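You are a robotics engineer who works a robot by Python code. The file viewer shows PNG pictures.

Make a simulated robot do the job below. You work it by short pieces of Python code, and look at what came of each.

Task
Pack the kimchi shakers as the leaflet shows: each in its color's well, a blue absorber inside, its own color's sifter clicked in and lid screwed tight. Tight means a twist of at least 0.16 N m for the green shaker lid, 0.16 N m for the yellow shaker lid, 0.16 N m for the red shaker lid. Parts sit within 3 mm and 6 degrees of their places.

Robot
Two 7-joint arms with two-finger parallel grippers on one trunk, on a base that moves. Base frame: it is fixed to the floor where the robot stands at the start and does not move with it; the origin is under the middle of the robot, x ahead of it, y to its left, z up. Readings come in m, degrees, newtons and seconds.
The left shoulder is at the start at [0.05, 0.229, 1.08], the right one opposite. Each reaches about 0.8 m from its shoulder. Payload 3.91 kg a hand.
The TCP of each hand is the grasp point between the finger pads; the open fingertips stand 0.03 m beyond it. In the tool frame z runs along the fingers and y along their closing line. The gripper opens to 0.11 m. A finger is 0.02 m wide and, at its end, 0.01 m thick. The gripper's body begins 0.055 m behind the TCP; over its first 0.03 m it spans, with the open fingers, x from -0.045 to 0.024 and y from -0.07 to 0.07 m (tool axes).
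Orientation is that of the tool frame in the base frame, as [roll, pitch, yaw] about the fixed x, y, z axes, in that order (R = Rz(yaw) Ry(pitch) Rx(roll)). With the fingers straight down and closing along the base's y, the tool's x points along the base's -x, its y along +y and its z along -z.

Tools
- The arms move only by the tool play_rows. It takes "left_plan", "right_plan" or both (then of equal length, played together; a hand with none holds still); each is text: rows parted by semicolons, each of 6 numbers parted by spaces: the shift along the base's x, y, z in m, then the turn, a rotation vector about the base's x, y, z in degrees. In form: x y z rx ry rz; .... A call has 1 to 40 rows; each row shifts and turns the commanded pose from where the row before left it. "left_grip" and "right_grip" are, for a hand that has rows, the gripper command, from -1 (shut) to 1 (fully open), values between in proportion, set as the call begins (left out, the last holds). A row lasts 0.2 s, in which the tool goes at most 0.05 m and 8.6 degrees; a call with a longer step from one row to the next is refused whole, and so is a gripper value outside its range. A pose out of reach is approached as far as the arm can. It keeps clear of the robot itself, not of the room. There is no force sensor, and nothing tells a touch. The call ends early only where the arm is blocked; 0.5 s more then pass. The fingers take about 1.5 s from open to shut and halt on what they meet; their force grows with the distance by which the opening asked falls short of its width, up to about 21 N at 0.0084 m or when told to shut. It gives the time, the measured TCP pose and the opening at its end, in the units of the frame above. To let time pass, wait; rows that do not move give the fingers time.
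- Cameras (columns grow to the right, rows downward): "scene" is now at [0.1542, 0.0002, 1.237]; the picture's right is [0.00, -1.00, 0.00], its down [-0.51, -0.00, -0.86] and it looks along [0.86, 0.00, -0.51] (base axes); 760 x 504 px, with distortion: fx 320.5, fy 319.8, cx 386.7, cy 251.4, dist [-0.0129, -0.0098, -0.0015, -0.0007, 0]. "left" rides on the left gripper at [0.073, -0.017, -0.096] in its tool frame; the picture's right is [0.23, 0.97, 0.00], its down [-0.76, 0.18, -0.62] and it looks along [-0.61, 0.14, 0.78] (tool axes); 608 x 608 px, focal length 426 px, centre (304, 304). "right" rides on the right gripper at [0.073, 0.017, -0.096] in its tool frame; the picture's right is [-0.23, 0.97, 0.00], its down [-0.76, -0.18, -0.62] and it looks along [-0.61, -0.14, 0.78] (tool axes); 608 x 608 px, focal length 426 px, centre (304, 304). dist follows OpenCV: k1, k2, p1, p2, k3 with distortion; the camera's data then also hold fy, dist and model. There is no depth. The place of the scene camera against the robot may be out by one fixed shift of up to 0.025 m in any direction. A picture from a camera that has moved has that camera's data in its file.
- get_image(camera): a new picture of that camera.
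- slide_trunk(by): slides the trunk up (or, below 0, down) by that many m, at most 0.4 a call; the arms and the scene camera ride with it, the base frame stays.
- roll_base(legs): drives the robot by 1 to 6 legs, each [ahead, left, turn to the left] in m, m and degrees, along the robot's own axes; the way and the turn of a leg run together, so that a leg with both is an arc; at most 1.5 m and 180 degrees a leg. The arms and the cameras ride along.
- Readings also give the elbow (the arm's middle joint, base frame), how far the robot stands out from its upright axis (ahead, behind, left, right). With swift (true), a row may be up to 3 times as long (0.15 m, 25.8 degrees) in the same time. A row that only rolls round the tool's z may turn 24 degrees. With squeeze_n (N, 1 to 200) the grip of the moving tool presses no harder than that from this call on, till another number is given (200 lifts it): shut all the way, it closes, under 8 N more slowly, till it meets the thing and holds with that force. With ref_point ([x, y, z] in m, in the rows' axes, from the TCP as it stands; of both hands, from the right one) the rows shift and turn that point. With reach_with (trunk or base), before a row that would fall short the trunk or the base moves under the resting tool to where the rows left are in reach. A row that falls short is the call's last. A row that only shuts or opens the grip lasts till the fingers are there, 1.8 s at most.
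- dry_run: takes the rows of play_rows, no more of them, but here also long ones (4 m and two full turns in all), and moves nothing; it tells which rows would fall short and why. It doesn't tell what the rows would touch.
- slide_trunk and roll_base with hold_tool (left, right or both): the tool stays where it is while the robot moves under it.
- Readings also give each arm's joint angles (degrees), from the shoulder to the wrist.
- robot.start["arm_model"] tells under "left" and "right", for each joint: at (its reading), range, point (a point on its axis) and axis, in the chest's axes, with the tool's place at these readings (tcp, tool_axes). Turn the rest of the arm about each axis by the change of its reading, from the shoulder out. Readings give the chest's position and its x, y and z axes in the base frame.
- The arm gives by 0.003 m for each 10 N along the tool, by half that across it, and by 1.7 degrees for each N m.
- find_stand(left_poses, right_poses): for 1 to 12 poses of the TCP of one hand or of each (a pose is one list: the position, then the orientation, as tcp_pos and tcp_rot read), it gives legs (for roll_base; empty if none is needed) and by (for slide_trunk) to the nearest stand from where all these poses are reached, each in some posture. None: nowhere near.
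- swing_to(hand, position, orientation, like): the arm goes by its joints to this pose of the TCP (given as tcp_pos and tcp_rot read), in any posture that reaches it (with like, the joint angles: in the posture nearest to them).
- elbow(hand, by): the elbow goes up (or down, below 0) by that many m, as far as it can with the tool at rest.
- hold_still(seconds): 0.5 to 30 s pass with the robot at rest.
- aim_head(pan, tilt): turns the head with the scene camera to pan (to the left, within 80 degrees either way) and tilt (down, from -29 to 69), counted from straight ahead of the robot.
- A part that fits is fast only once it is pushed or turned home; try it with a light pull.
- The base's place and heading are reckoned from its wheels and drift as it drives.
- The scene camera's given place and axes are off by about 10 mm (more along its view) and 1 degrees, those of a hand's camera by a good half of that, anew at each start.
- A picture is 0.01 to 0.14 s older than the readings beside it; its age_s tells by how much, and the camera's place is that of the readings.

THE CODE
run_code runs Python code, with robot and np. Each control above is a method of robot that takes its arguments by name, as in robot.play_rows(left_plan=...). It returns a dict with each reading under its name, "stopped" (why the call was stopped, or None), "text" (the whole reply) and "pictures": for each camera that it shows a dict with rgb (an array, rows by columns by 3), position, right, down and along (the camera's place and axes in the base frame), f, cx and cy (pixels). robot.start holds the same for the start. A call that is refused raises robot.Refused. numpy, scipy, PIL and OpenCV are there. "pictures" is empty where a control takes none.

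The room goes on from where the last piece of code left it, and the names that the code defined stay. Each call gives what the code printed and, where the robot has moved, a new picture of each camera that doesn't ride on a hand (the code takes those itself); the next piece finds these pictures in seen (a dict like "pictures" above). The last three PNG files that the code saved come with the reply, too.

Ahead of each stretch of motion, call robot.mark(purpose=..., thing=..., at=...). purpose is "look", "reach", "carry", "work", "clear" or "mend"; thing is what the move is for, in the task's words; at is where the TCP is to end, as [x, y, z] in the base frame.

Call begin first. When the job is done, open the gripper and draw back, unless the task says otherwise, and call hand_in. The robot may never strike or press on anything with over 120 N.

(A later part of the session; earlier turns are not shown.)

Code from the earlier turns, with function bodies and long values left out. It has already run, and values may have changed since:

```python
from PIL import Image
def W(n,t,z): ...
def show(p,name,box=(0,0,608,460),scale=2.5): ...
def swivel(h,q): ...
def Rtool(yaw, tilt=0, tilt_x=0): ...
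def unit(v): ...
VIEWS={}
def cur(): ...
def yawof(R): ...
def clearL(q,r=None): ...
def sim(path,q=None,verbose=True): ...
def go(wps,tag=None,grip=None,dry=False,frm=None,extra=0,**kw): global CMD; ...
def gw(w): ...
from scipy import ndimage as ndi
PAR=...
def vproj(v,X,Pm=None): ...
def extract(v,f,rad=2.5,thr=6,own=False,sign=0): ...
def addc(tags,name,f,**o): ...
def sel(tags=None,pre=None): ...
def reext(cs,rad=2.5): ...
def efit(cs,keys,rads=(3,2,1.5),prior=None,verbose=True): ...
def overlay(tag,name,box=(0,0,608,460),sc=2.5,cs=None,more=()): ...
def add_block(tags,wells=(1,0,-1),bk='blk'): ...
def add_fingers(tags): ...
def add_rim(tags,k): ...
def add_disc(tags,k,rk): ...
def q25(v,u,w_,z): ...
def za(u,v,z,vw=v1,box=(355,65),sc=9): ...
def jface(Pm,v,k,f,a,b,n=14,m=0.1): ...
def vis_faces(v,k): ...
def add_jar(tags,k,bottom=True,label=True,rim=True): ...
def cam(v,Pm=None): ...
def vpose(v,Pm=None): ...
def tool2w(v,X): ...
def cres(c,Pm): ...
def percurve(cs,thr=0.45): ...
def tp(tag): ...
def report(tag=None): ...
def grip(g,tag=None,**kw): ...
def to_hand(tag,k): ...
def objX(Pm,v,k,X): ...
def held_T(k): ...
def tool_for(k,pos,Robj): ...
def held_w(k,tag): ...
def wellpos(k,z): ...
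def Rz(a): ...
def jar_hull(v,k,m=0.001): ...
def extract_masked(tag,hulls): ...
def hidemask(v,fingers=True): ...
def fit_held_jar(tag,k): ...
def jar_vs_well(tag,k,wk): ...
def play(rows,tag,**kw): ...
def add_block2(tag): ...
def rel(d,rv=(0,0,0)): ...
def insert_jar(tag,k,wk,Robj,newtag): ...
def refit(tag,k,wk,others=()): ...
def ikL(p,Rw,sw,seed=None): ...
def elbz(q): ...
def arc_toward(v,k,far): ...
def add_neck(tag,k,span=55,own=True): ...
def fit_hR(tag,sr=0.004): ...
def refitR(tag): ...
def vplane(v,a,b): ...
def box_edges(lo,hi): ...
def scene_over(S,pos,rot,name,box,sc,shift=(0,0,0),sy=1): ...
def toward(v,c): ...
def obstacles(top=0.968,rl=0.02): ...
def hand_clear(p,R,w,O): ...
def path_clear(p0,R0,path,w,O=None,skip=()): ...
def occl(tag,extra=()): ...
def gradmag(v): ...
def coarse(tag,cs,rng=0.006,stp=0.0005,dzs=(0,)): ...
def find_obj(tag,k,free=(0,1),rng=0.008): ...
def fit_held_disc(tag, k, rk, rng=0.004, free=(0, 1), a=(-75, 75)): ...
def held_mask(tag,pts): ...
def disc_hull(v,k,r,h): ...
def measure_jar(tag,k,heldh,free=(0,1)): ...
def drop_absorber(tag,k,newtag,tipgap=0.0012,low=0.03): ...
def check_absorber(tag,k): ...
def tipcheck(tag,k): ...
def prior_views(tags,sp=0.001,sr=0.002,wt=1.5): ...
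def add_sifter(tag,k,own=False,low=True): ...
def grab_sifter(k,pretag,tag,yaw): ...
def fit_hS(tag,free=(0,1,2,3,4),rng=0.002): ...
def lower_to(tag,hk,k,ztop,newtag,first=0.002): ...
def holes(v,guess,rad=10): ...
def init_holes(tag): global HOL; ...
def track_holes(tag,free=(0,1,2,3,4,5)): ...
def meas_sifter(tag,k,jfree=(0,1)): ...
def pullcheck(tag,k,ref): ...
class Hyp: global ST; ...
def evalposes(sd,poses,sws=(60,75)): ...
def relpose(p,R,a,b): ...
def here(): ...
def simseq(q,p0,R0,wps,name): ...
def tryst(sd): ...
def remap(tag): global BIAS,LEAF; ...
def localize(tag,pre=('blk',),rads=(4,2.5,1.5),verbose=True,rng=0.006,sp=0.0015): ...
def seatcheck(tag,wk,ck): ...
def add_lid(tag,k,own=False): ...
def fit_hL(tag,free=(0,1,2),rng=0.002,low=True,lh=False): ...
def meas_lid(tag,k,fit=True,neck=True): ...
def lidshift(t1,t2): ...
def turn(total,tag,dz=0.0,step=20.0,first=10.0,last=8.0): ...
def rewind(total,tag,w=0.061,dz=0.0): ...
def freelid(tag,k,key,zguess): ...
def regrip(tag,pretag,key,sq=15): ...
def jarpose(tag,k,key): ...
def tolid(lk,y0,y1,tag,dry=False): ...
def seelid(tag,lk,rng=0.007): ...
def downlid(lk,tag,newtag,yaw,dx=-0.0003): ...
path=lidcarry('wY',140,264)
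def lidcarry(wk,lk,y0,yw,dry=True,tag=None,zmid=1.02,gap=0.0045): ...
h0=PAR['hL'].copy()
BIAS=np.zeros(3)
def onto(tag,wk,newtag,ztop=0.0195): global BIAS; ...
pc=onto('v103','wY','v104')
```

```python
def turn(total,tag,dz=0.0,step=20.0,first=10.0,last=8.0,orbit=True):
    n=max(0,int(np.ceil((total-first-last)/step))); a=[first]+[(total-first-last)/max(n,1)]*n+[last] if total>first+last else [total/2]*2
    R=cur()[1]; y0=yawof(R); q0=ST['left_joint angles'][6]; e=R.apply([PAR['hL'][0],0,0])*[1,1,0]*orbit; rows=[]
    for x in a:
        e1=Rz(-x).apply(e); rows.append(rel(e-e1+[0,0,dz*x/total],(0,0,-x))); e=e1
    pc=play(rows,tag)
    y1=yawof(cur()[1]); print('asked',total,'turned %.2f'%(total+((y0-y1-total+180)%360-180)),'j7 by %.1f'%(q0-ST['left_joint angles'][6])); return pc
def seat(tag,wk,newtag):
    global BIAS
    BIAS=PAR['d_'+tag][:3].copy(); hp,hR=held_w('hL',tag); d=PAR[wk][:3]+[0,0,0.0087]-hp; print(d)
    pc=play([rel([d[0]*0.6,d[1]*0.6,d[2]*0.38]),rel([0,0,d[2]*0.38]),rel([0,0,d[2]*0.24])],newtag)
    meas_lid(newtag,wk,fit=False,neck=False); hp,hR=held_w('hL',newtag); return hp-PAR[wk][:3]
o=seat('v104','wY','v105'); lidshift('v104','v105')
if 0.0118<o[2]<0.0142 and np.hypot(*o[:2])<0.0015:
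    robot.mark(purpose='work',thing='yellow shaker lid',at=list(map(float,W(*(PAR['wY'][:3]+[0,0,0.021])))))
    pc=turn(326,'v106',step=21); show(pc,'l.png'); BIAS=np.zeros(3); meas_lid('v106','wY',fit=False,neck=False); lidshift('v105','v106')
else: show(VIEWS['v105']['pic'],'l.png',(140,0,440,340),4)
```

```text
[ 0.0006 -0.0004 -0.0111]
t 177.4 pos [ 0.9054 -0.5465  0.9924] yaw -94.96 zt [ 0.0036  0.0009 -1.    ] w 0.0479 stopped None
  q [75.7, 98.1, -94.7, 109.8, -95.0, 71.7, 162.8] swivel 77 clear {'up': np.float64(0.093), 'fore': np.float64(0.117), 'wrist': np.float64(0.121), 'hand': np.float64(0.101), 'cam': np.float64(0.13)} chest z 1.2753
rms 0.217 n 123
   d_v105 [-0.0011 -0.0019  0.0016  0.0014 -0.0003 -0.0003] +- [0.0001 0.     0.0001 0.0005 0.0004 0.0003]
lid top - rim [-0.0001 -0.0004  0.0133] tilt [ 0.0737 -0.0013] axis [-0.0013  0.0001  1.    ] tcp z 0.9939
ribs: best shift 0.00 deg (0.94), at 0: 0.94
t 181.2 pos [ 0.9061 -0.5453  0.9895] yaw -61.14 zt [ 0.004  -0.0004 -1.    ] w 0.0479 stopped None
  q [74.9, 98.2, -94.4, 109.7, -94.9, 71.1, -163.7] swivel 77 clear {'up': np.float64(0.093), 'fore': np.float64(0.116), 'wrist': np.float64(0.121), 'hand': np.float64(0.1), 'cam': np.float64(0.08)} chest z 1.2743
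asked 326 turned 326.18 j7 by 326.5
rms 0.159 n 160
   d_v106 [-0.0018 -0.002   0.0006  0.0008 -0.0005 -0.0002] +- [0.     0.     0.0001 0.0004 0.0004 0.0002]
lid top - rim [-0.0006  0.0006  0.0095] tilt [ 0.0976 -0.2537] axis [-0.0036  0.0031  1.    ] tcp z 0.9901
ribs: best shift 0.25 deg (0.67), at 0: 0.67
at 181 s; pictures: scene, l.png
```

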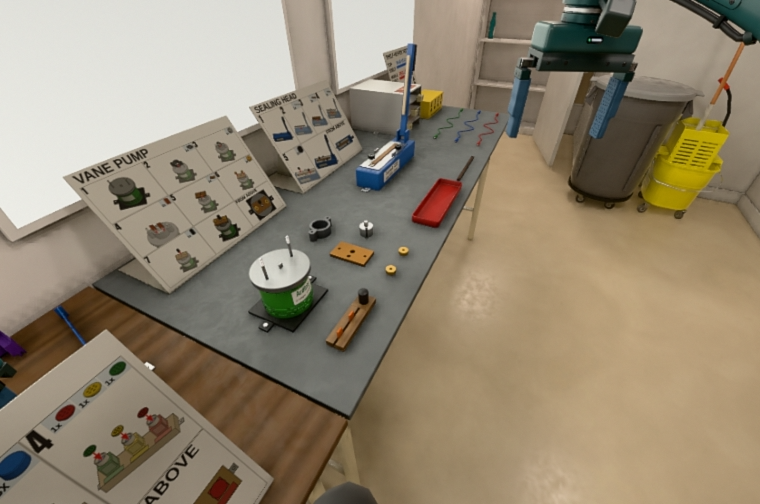

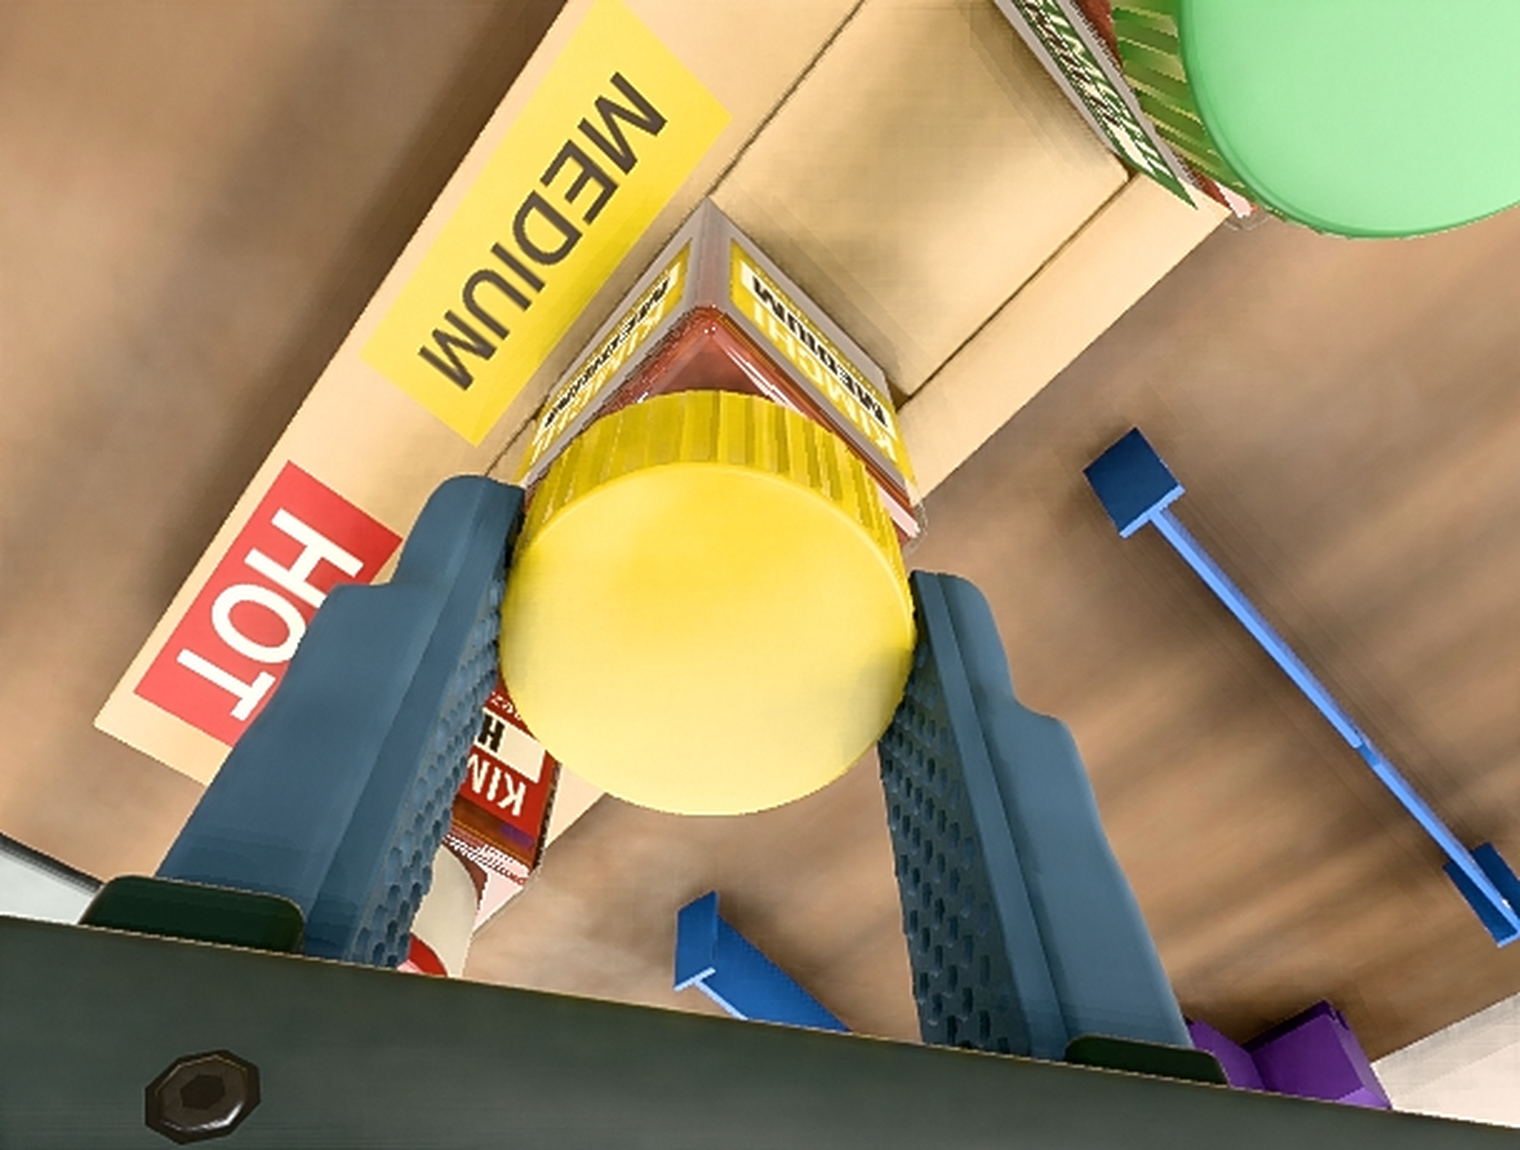

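```python
def rewind(total,tag,w=0.061,d=(0,0,0)):
    grip(gw(w)); n=int(np.ceil((total-22)/23.5)); a=[12.0]+[(total-22)/n]*n+[10.0]
    return play([rel(np.array(d)*x/total,(0,0,x)) for x in a],tag)
hp,hR=held_w('hL','v106'); d=((hp+PAR['wY'][:3])/2-tp('v106')[0])*[1,1,0]; print(d)
pc=rewind(210,'v107',d=d); show(pc,'l.png'); freelid('v107','wY','tY',0.0095)
```

```text
[-0.      0.0005 -0.    ]
t 181.7 pos [ 0.9034 -0.5464  0.9893] yaw -61.04 zt [ 0.0025  0.0016 -1.    ] w 0.0608 stopped None
  q [74.8, 98.1, -94.5, 109.6, -94.9, 71.0, -163.4] swivel 76 clear {'up': np.float64(0.092), 'fore': np.float64(0.116), 'wrist': np.float64(0.122), 'hand': np.float64(0.101), 'cam': np.float64(0.08)} chest z 1.2742
t 184.3 pos [ 0.908  -0.5451  0.9904] yaw 149.18 zt [-0.006  -0.0044 -1.    ] w 0.0608 stopped None
  q [76.9, 98.5, -96.2, 109.5, -94.3, 71.0, 46.1] swivel 77 clear {'up': np.float64(0.092), 'fore': np.float64(0.116), 'wrist': np.float64(0.123), 'hand': np.float64(0.103), 'cam': np.float64(0.196)} chest z 1.2741
    v107 blk_l1_3 5 mean 0.30 rms 0.82
rms 0.416 n 82
   tY [ 0.904  -0.5466  0.9775] +- [0.0001 0.     0.0001]
lid top - rim [-0.0006  0.0005  0.0095]  lid in tool [-0.0004 -0.0002  0.0119]
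at 184 s; pictures: scene, l.png
```

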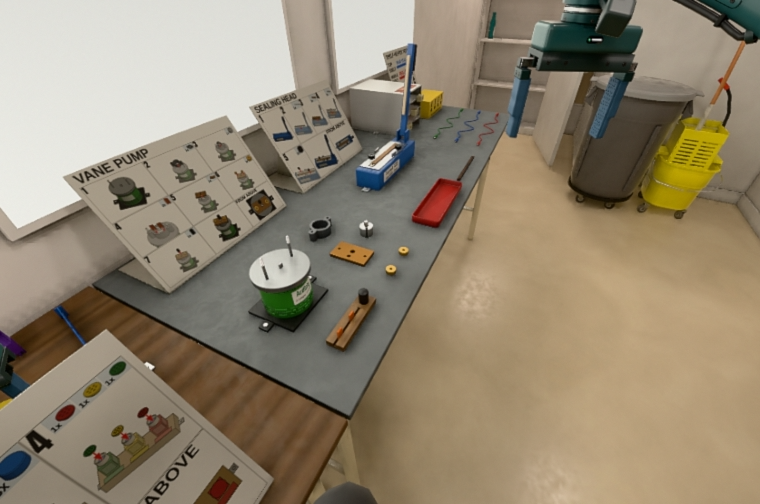

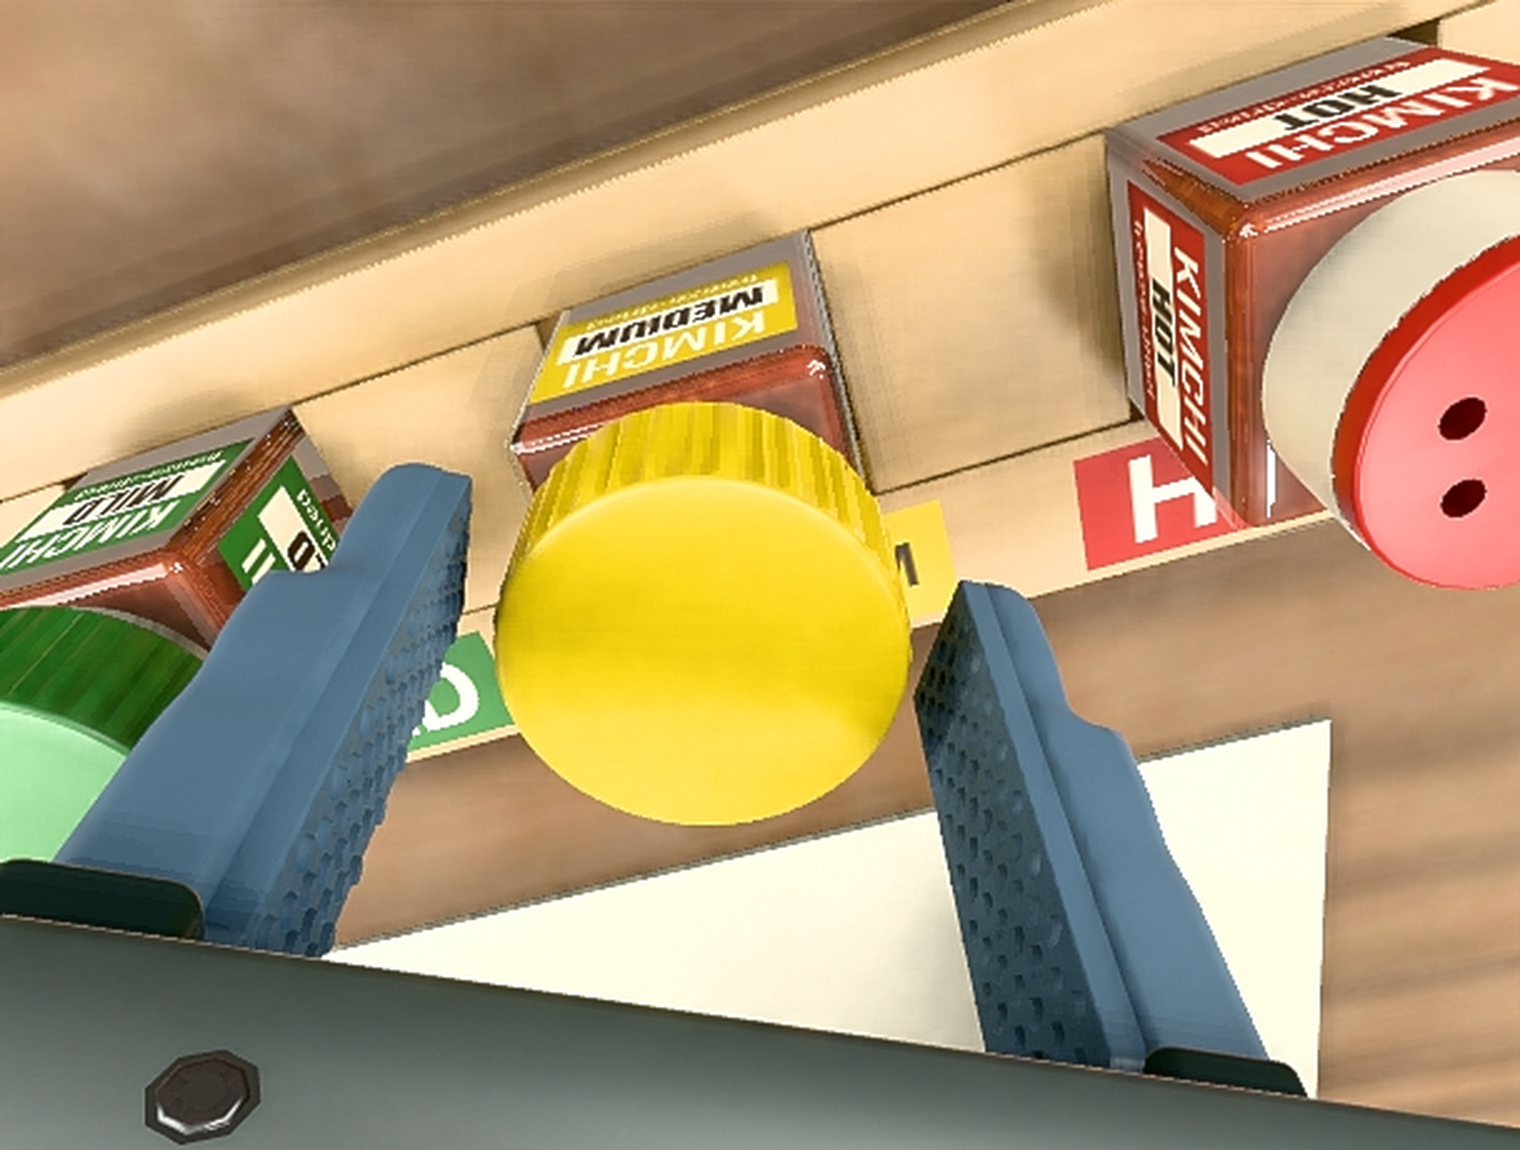

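```python
regrip('v108','v107','tY')
pc=turn(110,'v109',dz=-0.0012,step=15,first=9,last=6); show(pc,'l.png')
meas_lid('v109','wY',fit=False,neck=False); lidshift('v108','v109'); print('commanded yaw',265-326+210-110)
```

```text
t 185.2 pos [ 0.9085 -0.5458  0.9897] yaw 148.86 zt [-0.006  -0.0037 -1.    ] w 0.0481 stopped None
  q [76.9, 98.3, -96.2, 109.3, -94.3, 71.1, 45.6] swivel 77 clear {'up': np.float64(0.091), 'fore': np.float64(0.116), 'wrist': np.float64(0.123), 'hand': np.float64(0.103), 'cam': np.float64(0.196)} chest z 1.2741
rms 0.609 n 87
   hL [-0.0002 -0.0001  0.0113  0.      0.      0.    ] +- [0.0001 0.0001 0.0001]
    v108 hL_low 15 mean -1.24 rms 1.33
t 187.6 pos [ 0.9056 -0.5469  0.9876] yaw 39.30 zt [-0.0106  0.0045 -0.9999] w 0.0481 stopped None
  q [73.1, 98.1, -92.7, 109.1, -93.6, 71.3, -64.0] swivel 76 clear {'up': np.float64(0.091), 'fore': np.float64(0.117), 'wrist': np.float64(0.124), 'hand': np.float64(0.11), 'cam': np.float64(0.086)} chest z 1.2721
asked 110 turned 109.56 j7 by 109.6
rms 0.186 n 180
   d_v109 [-0.0015  0.0002  0.001  -0.0002 -0.0004 -0.0008] +- [0.     0.     0.0001 0.0003 0.0004 0.0002]
lid top - rim [-0.0004  0.0005  0.0093] tilt [0.1546 0.4695] axis [0.0081 0.0031 1.    ] tcp z 0.9886
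ribs: best shift 1.00 deg (0.29), at 0: 0.22
commanded yaw 39
at 188 s; pictures: scene, l.png
```

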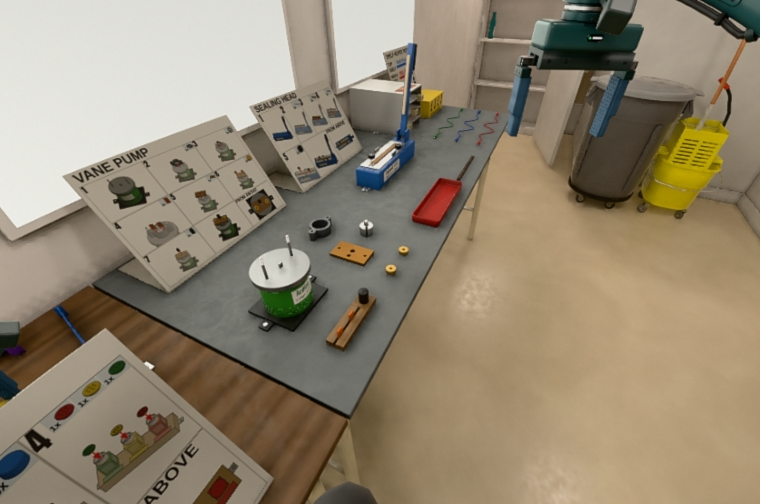

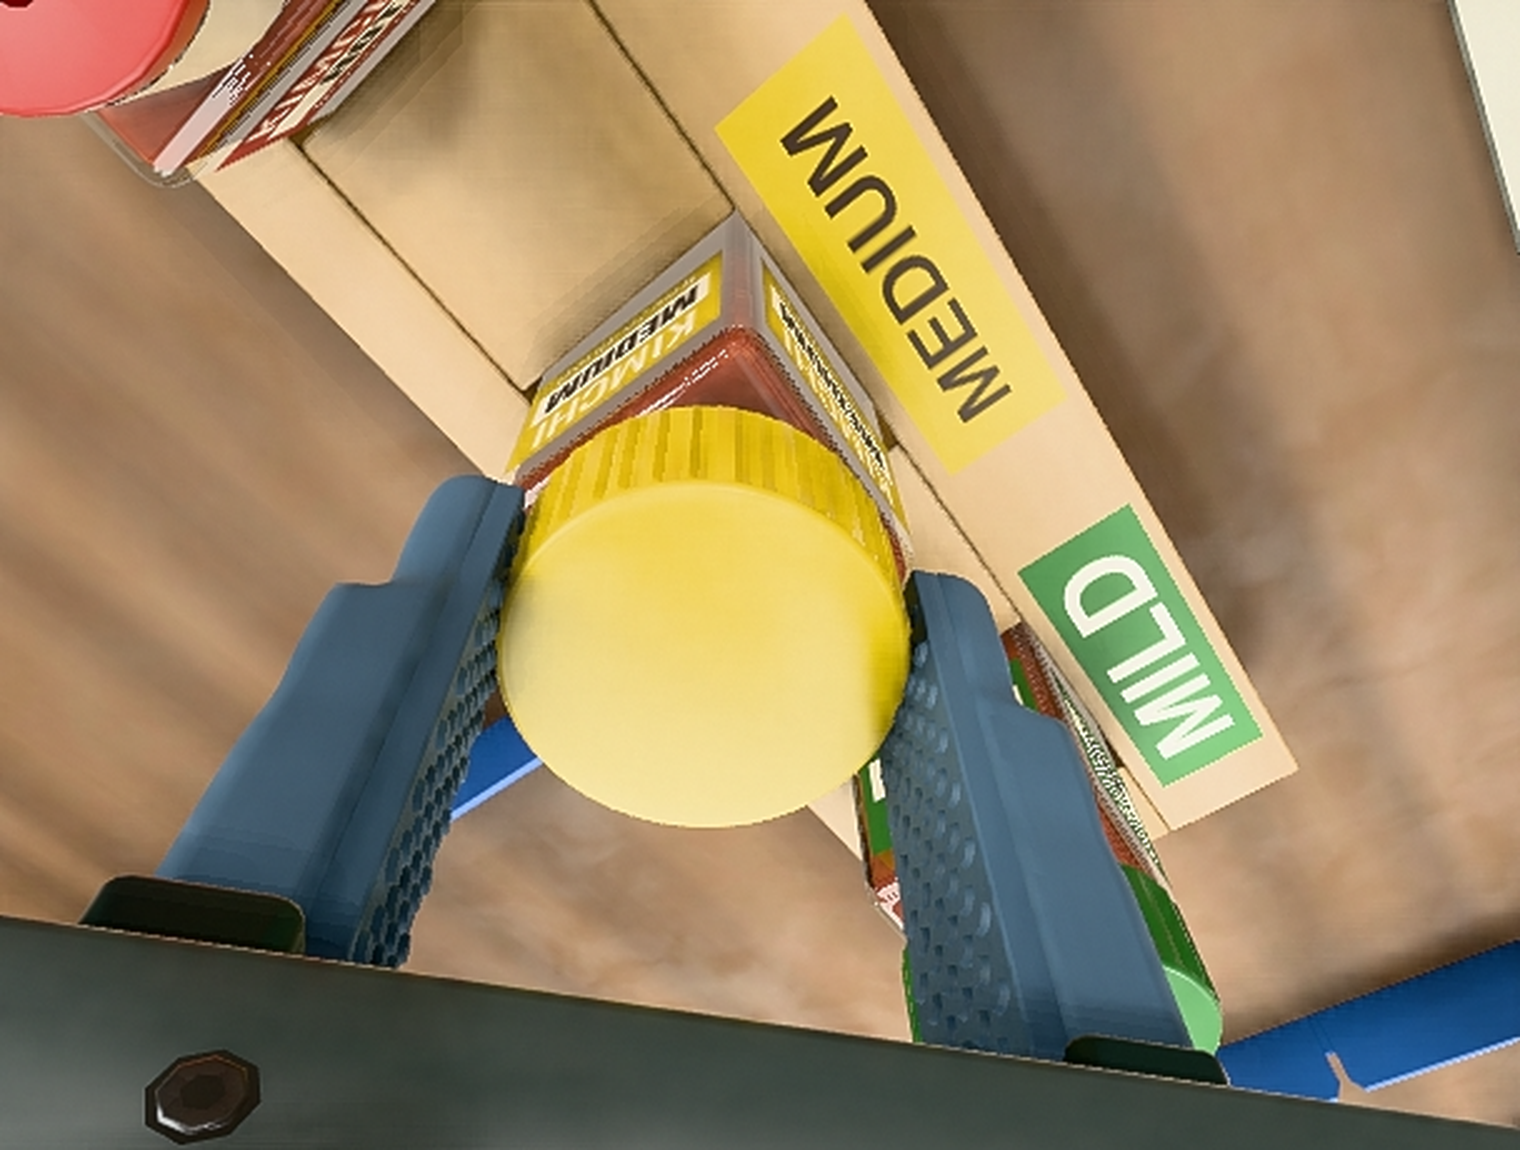

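```python
pc=turn(14,'v110',orbit=False); meas_lid('v110','wY',fit=False,neck=False)
A,B=lidshift('v109','v110'); print('commanded yaw 25')
def strip(tags,name):
    ims=[]
    for t in tags:
        v=VIEWS[t]; g=v['pic']['rgb'].astype(float); a,z=np.meshgrid(np.radians(np.arange(180-50,180+50,0.08)),np.linspace(-0.023,0.0,160))
        uv=vproj(v,objX(PAR,v,'hL',np.c_[0.0247*np.cos(a.ravel()),0.0247*np.sin(a.ravel()),z.ravel()]))
        s=np.stack([ndi.map_coordinates(g[...,c],[uv[:,1],uv[:,0]],order=3) for c in range(3)],1).reshape(*a.shape,3)
        m=ndi.gaussian_filter1d(s,80,axis=1); ims.append(np.clip(128+(s-m).mean(2)*7,0,255)); ims.append(np.zeros((6,a.shape[1])))
    Image.fromarray(np.vstack(ims).astype(np.uint8)).save(name)
strip(['v108','v109','v110'],'l.png')
```

```text
t 188.5 pos [ 0.9055 -0.5466  0.9884] yaw 25.45 zt [-0.0075  0.0084 -0.9999] w 0.0481 stopped None
  q [72.2, 97.9, -91.9, 109.1, -93.7, 71.3, -77.6] swivel 76 clear {'up': np.float64(0.091), 'fore': np.float64(0.117), 'wrist': np.float64(0.124), 'hand': np.float64(0.12), 'cam': np.float64(0.073)} chest z 1.2721
asked 14 turned 13.85 j7 by 13.6
rms 0.363 n 175
   d_v110 [-0.0013 -0.0002  0.0001 -0.0001 -0.0004  0.0009] +- [0.0001 0.0001 0.0001 0.0006 0.0007 0.0005]
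    v110 blk_f 24 mean -0.78 rms 0.88
lid top - rim [-0.0003  0.0004  0.0091] tilt [0.1975 0.3337] axis [ 0.0067 -0.0006  1.    ] tcp z 0.9884
ribs: best shift 0.00 deg (0.89), at 0: 0.89
commanded yaw 25
at 188 s; pictures: scene, l.png
```

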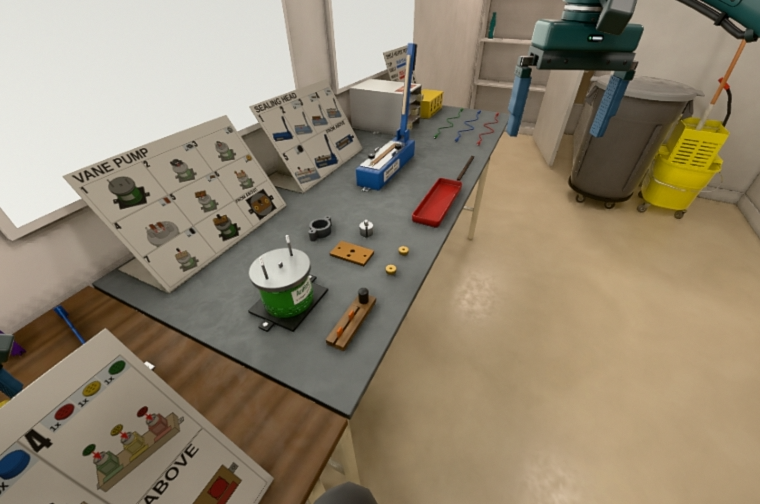

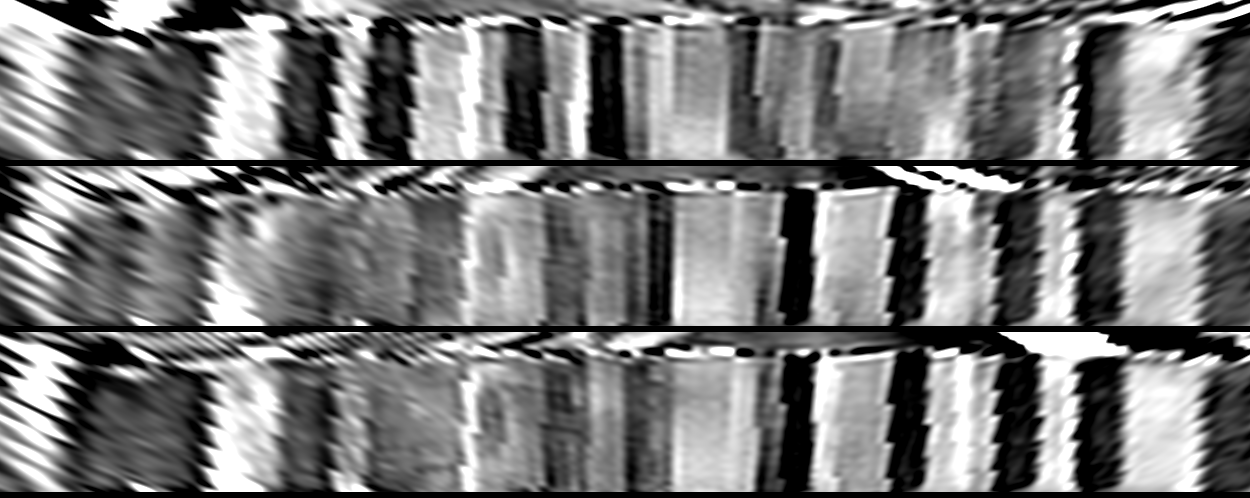

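```python
pc=turn(24,'v111',first=8,last=6,step=10,orbit=False); meas_lid('v111','wY',fit=False,neck=False)
A,B=lidshift('v110','v111'); print('commanded yaw 1')
strip(['v109','v110','v111','v97','v98'],'l.png'); show(pc,'m.png')
```

```text
t 189.5 pos [ 0.9054 -0.5455  0.9894] yaw 1.56 zt [-0.0044  0.0055 -1.    ] w 0.048 stopped None
  q [70.7, 98.0, -90.6, 109.2, -93.9, 71.1, -101.3] swivel 76 clear {'up': np.float64(0.092), 'fore': np.float64(0.118), 'wrist': np.float64(0.124), 'hand': np.float64(0.145), 'cam': np.float64(0.066)} chest z 1.2721
asked 24 turned 23.89 j7 by 23.7
rms 0.187 n 170
   d_v111 [-0.0006 -0.0011 -0.001   0.0014 -0.0001 -0.    ] +- [0.     0.     0.0001 0.0004 0.0004 0.0002]
    v111 blk_e1 2 mean 0.77 rms 0.78
lid top - rim [0.0004 0.0004 0.0091] tilt [-0.0067  0.4064] axis [0.0071 0.0003 1.    ] tcp z 0.9884
ribs: best shift 2.00 deg (0.44), at 0: 0.22
commanded yaw 1
at 189 s; pictures: scene, l.png, m.png
```

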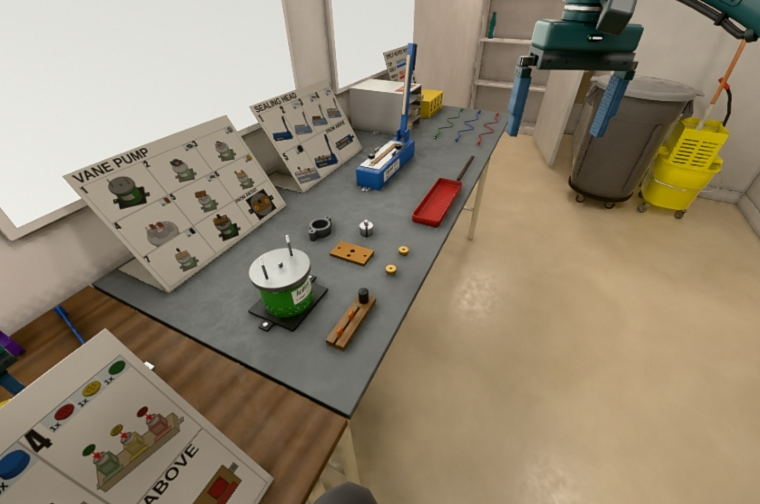

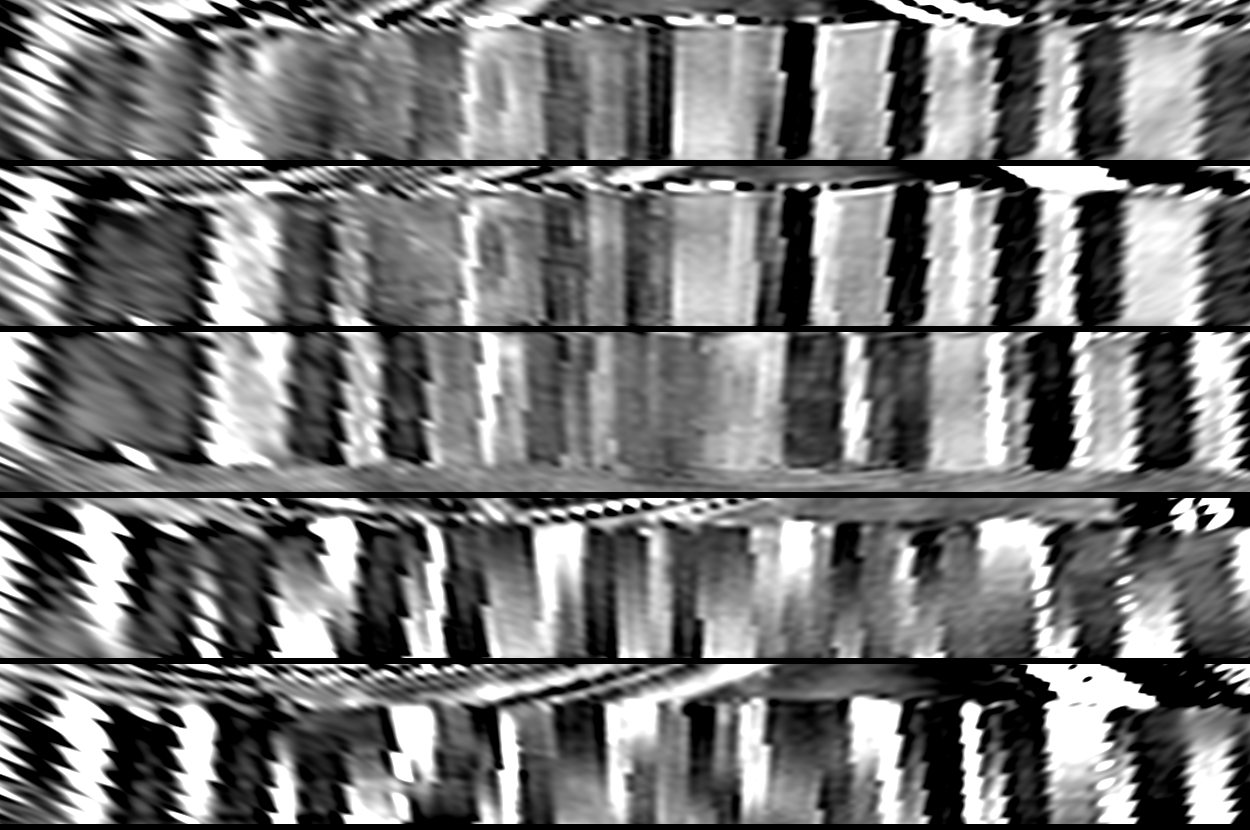

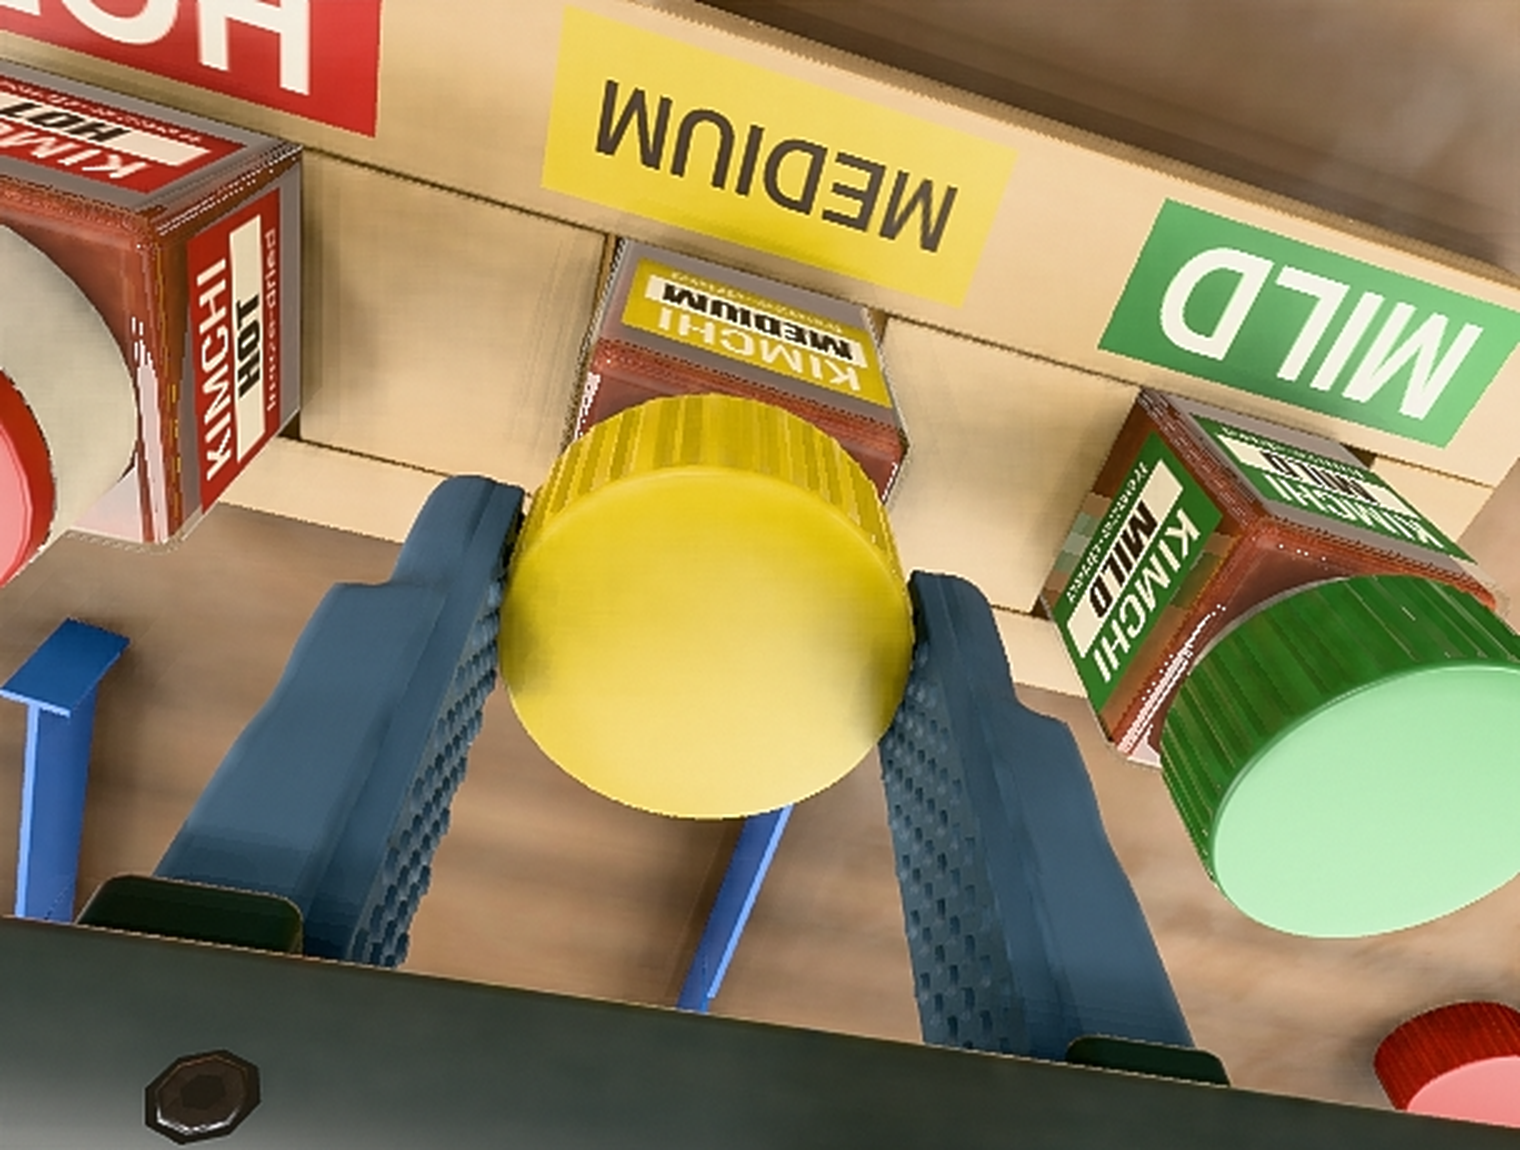

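```python
fit_hL('v111',rng=0.002); hh,_=held_w('hL','v111')
robot.mark(purpose='clear',thing='yellow shaker lid',at=list(map(float,W(*(PAR['wY'][:3]+[0,0,0.06])))))
pc=grip(gw(0.066),'v112',squeeze_n=200); freelid('v112','wY','tY',0.0085)
print('yaw by vision: loaded %.2f, free %.2f'%(yawof(tp('v111')[1]),yawof(tp('v112')[1])))
def worldribs(pairs):
    out=[]; a0=toward(VIEWS[pairs[0][0]],pairs[0][1])
    for t,c in pairs:
        v=VIEWS[t]; g=v['pic']['rgb'].astype(float); a=np.radians(a0+np.arange(-45,45,0.25)); prof=0
        for z in np.linspace(-0.018,-0.004,8):
            uv=vproj(v,c+np.c_[0.0247*np.cos(a),0.0247*np.sin(a),0*a+z]); prof=prof+np.stack([ndi.map_coordinates(g[...,k],[uv[:,1],uv[:,0]],order=1) for k in range(3)],1)
        out.append(prof-ndi.gaussian_filter1d(prof,24,axis=0))
    A,B=out; sc=[np.corrcoef(A[40:-40].ravel(),np.roll(B,-s,0)[40:-40].ravel())[0,1] for s in range(-40,41)]; j=int(np.argmax(sc)); print('lid turned by %.2f deg against the block (match %.2f)'%((j-40)*0.25,sc[j]))
worldribs([('v111',hh),('v112',PAR['tY'])])
jarpose('v112','wY','tY'); overlay('v112','l.png',(140,0,480,360),4)
tolid('lR',1,160,None,dry=True)
```

```text
rms 0.694 n 89
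   hL [ 0.0004 -0.      0.0124  0.      0.      0.    ] +- [0.0001 0.0001 0.0001]
    v111 hL_n 21 mean 1.31 rms 1.38
t 190.0 pos [ 0.9048 -0.5465  0.9874] yaw 1.17 zt [-0.0014  0.0064 -1.    ] w 0.0661 stopped None
  q [70.7, 98.0, -90.5, 109.3, -94.0, 71.0, -101.7] swivel 76 clear {'up': np.float64(0.092), 'fore': np.float64(0.118), 'wrist': np.float64(0.124), 'hand': np.float64(0.145), 'cam': np.float64(0.066)} chest z 1.2721
    v112 blk_e1 2 mean 0.85 rms 0.87
rms 0.386 n 89
   tY [ 0.9042 -0.5466  0.9759] +- [0.0001 0.     0.0001]
lid top - rim [-0.0004  0.0005  0.0079]  lid in tool [0.0005 0.0001 0.0125]
yaw by vision: loaded 1.56, free 1.08
lid turned by 0.25 deg against the block (match 0.97)
rms 0.531 n 37
   jj [ 0.9043 -0.5461  0.968   0.      0.     -0.0208] +- [0.0001 0.0001 0.0073]
jar - well [0.0002 0.0005] turn deg -0.6966470947873981
sim: rows 20 worst (np.float64(0.065), 'cam', 0) q [  80.  101. -129.   49.  -52.   56.  -19.] swivel 43
every row is in reach
hand clearance {'leaf': 0.07, 'rib': 0.104, 'wG': 0.017, 'wY': 0.007, 'wR': 0.022, 'blk': 0.068}
sim: rows 1 worst (np.float64(0.077), 'up', 0) q [  83.   94. -147.   45.  -35.   52.  -25.] swivel 28
at 190 s; pictures: scene, l.png
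```

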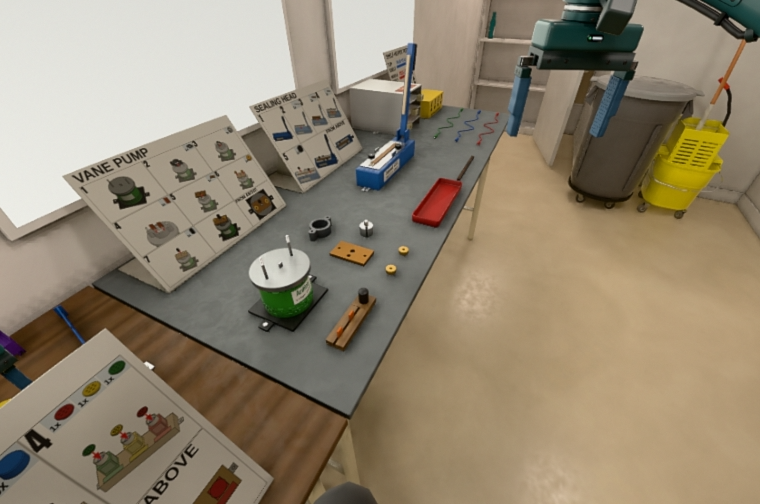

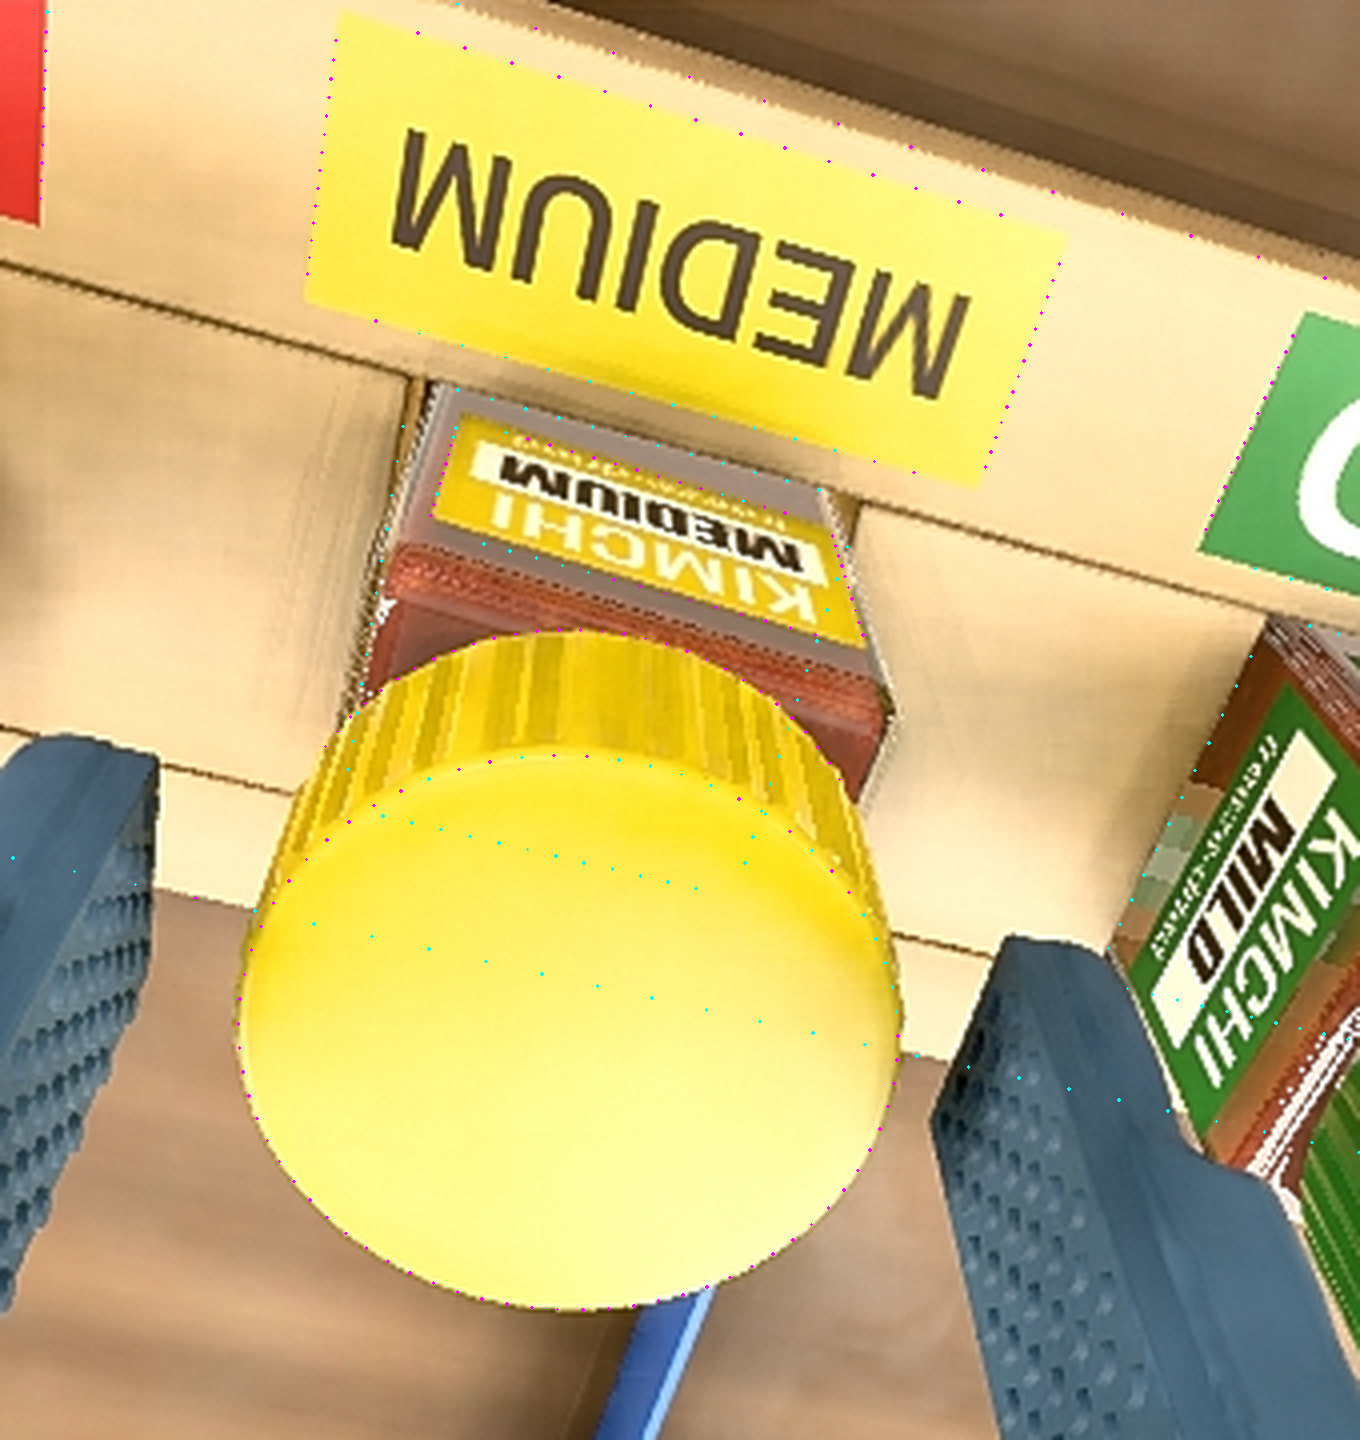

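```python
p0,R0,_=cur(); L=PAR['lR'][:3]; u=unit((L-p0)*[1,1,0])
def plan_lR(y1,zmid,side):
    return [(p0+[0,0,0.042]+u*0.003,Rtool(11)),((p0+L)/2*[1,1,0]+[side,0,zmid],Rtool(1+(y1-1)*0.5)),(L-u*0.012+[0,0,0.075],Rtool(y1-12)),(L+[0,0,0.040],Rtool(y1))]
for side in (0,-0.03):
    wps=plan_lR(160,1.025,side); path=go(wps+[(L+[0.002,0.001,0.012],Rtool(160))],dry=True,blend=0.02,ang=8.4)
    q=np.array(ST['left_joint angles'])
    for p,R in path:
        q=sim([(p,R)],q,verbose=False); c=clearL(q)
        if side==0 or p[2]<0.97: print(p.round(3),q.round(0),'sw %.0f'%swivel('left',q),{k:round(float(c[k]),3) for k in ('up','fore','cam')})
v=VIEWS['v66']; print('purple block',[q25(v,a,b,z) for a,b,z in ((1213,964,0.86),(1345,966,0.86),(1405,1078,0.895),(1255,1078,0.895))],'red lid',q25(v,1406,905,0.8815))
```

```text
sim: rows 21 worst (np.float64(0.065), 'cam', 0) q [  84.   93. -149.   43.  -32.   52.  -27.] swivel 26
every row is in reach
[ 0.905 -0.545  1.008] [ 72.  99. -88. 111. -93.  74. -97.] sw 78 {'up': 0.094, 'fore': 0.123, 'cam': 0.065}
[ 0.91  -0.537  1.028] [ 74. 102. -86. 111. -91.  77. -91.] sw 80 {'up': 0.096, 'fore': 0.128, 'cam': 0.071}
[ 0.92  -0.52   1.029] [ 73. 104. -87. 110. -91.  76. -86.] sw 79 {'up': 0.099, 'fore': 0.128, 'cam': 0.084}
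[ 0.929 -0.502  1.028] [ 73. 106. -88. 109. -90.  76. -81.] sw 78 {'up': 0.101, 'fore': 0.128, 'cam': 0.099}
[ 0.939 -0.485  1.028] [ 73. 108. -88. 107. -89.  75. -77.] sw 77 {'up': 0.103, 'fore': 0.128, 'cam': 0.117}
[ 0.949 -0.467  1.027] [ 73. 110. -89. 105. -88.  74. -72.] sw 76 {'up': 0.106, 'fore': 0.129, 'cam': 0.136}
[ 0.959 -0.45   1.027] [ 73. 111. -90. 103. -87.  74. -68.] sw 75 {'up': 0.107, 'fore': 0.129, 'cam': 0.158}
[ 0.968 -0.432  1.026] [ 73. 113. -90. 101. -86.  73. -63.] sw 75 {'up': 0.109, 'fore': 0.129, 'cam': 0.18}
[ 0.978 -0.415  1.026] [ 73. 114. -91.  98. -85.  73. -59.] sw 74 {'up': 0.11, 'fore': 0.129, 'cam': 0.204}
[ 0.988 -0.398  1.024] [ 73. 115. -92.  95. -84.  72. -54.] sw 73 {'up': 0.111, 'fore': 0.129, 'cam': 0.229}
[ 0.997 -0.381  1.017] [ 73. 115. -94.  92. -83.  71. -50.] sw 71 {'up': 0.111, 'fore': 0.128, 'cam': 0.254}
[ 1.007 -0.364  1.008] [ 73. 115. -96.  89. -82.  69. -45.] sw 70 {'up': 0.11, 'fore': 0.127, 'cam': 0.269}
[ 1.017 -0.347  1.   ] [ 73. 114. -98.  85. -80.  68. -41.] sw 68 {'up': 0.109, 'fore': 0.126, 'cam': 0.283}
[ 1.026 -0.329  0.991] [  73.  113. -100.   80.  -78.   66.  -37.] sw 66 {'up': 0.107, 'fore': 0.125, 'cam': 0.296}
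[ 1.036 -0.312  0.983] [  74.  112. -103.   76.  -76.   65.  -33.] sw 64 {'up': 0.105, 'fore': 0.124, 'cam': 0.31}
[ 1.045 -0.295  0.975] [  74.  111. -106.   71.  -73.   64.  -29.] sw 61 {'up': 0.102, 'fore': 0.122, 'cam': 0.324}
[ 1.055 -0.278  0.966] [  75.  109. -109.   65.  -70.   63.  -26.] sw 59 {'up': 0.098, 'fore': 0.12, 'cam': 0.338}
[ 1.064 -0.262  0.956] [  76.  107. -114.   59.  -65.   62.  -23.] sw 55 {'up': 0.094, 'fore': 0.117, 'cam': 0.351}
[ 1.069 -0.253  0.936] [  79.  103. -122.   53.  -58.   59.  -20.] sw 49 {'up': 0.088, 'fore': 0.114, 'cam': 0.362}
[ 1.072 -0.248  0.907] [  82.   98. -138.   47.  -44.   54.  -22.] sw 37 {'up': 0.08, 'fore': 0.111, 'cam': 0.372}
[ 1.073 -0.248  0.894] [  84.   93. -149.   43.  -32.   52.  -27.] sw 26 {'up': 0.076, 'fore': 0.112, 'cam': 0.376}
sim: rows 21 worst (np.float64(0.065), 'cam', 0) q [  87.   94. -151.   43.  -33.   52.  -26.] swivel 27
every row is in reach
[ 1.05  -0.278  0.966] [  76.  110. -109.   67.  -71.   63.  -25.] sw 60 {'up': 0.098, 'fore': 0.118, 'cam': 0.334}
[ 1.063 -0.262  0.956] [  78.  107. -114.   59.  -67.   62.  -23.] sw 56 {'up': 0.093, 'fore': 0.115, 'cam': 0.35}
[ 1.069 -0.253  0.936] [  80.  104. -123.   53.  -59.   59.  -20.] sw 50 {'up': 0.086, 'fore': 0.112, 'cam': 0.362}
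[ 1.072 -0.248  0.907] [  84.   98. -139.   47.  -46.   55.  -21.] sw 38 {'up': 0.079, 'fore': 0.11, 'cam': 0.372}
[ 1.073 -0.248  0.894] [  87.   94. -151.   43.  -33.   52.  -26.] sw 27 {'up': 0.076, 'fore': 0.111, 'cam': 0.376}
purple block [array([ 1.1194, -0.2733,  0.86  ]), array([ 1.12  , -0.2265,  0.86  ]), array([ 1.1353, -0.2161,  0.895 ]), array([ 1.1356, -0.2665,  0.895 ])] red lid [ 1.0662 -0.2374  0.8815]
at 190 s; pictures: scene
```

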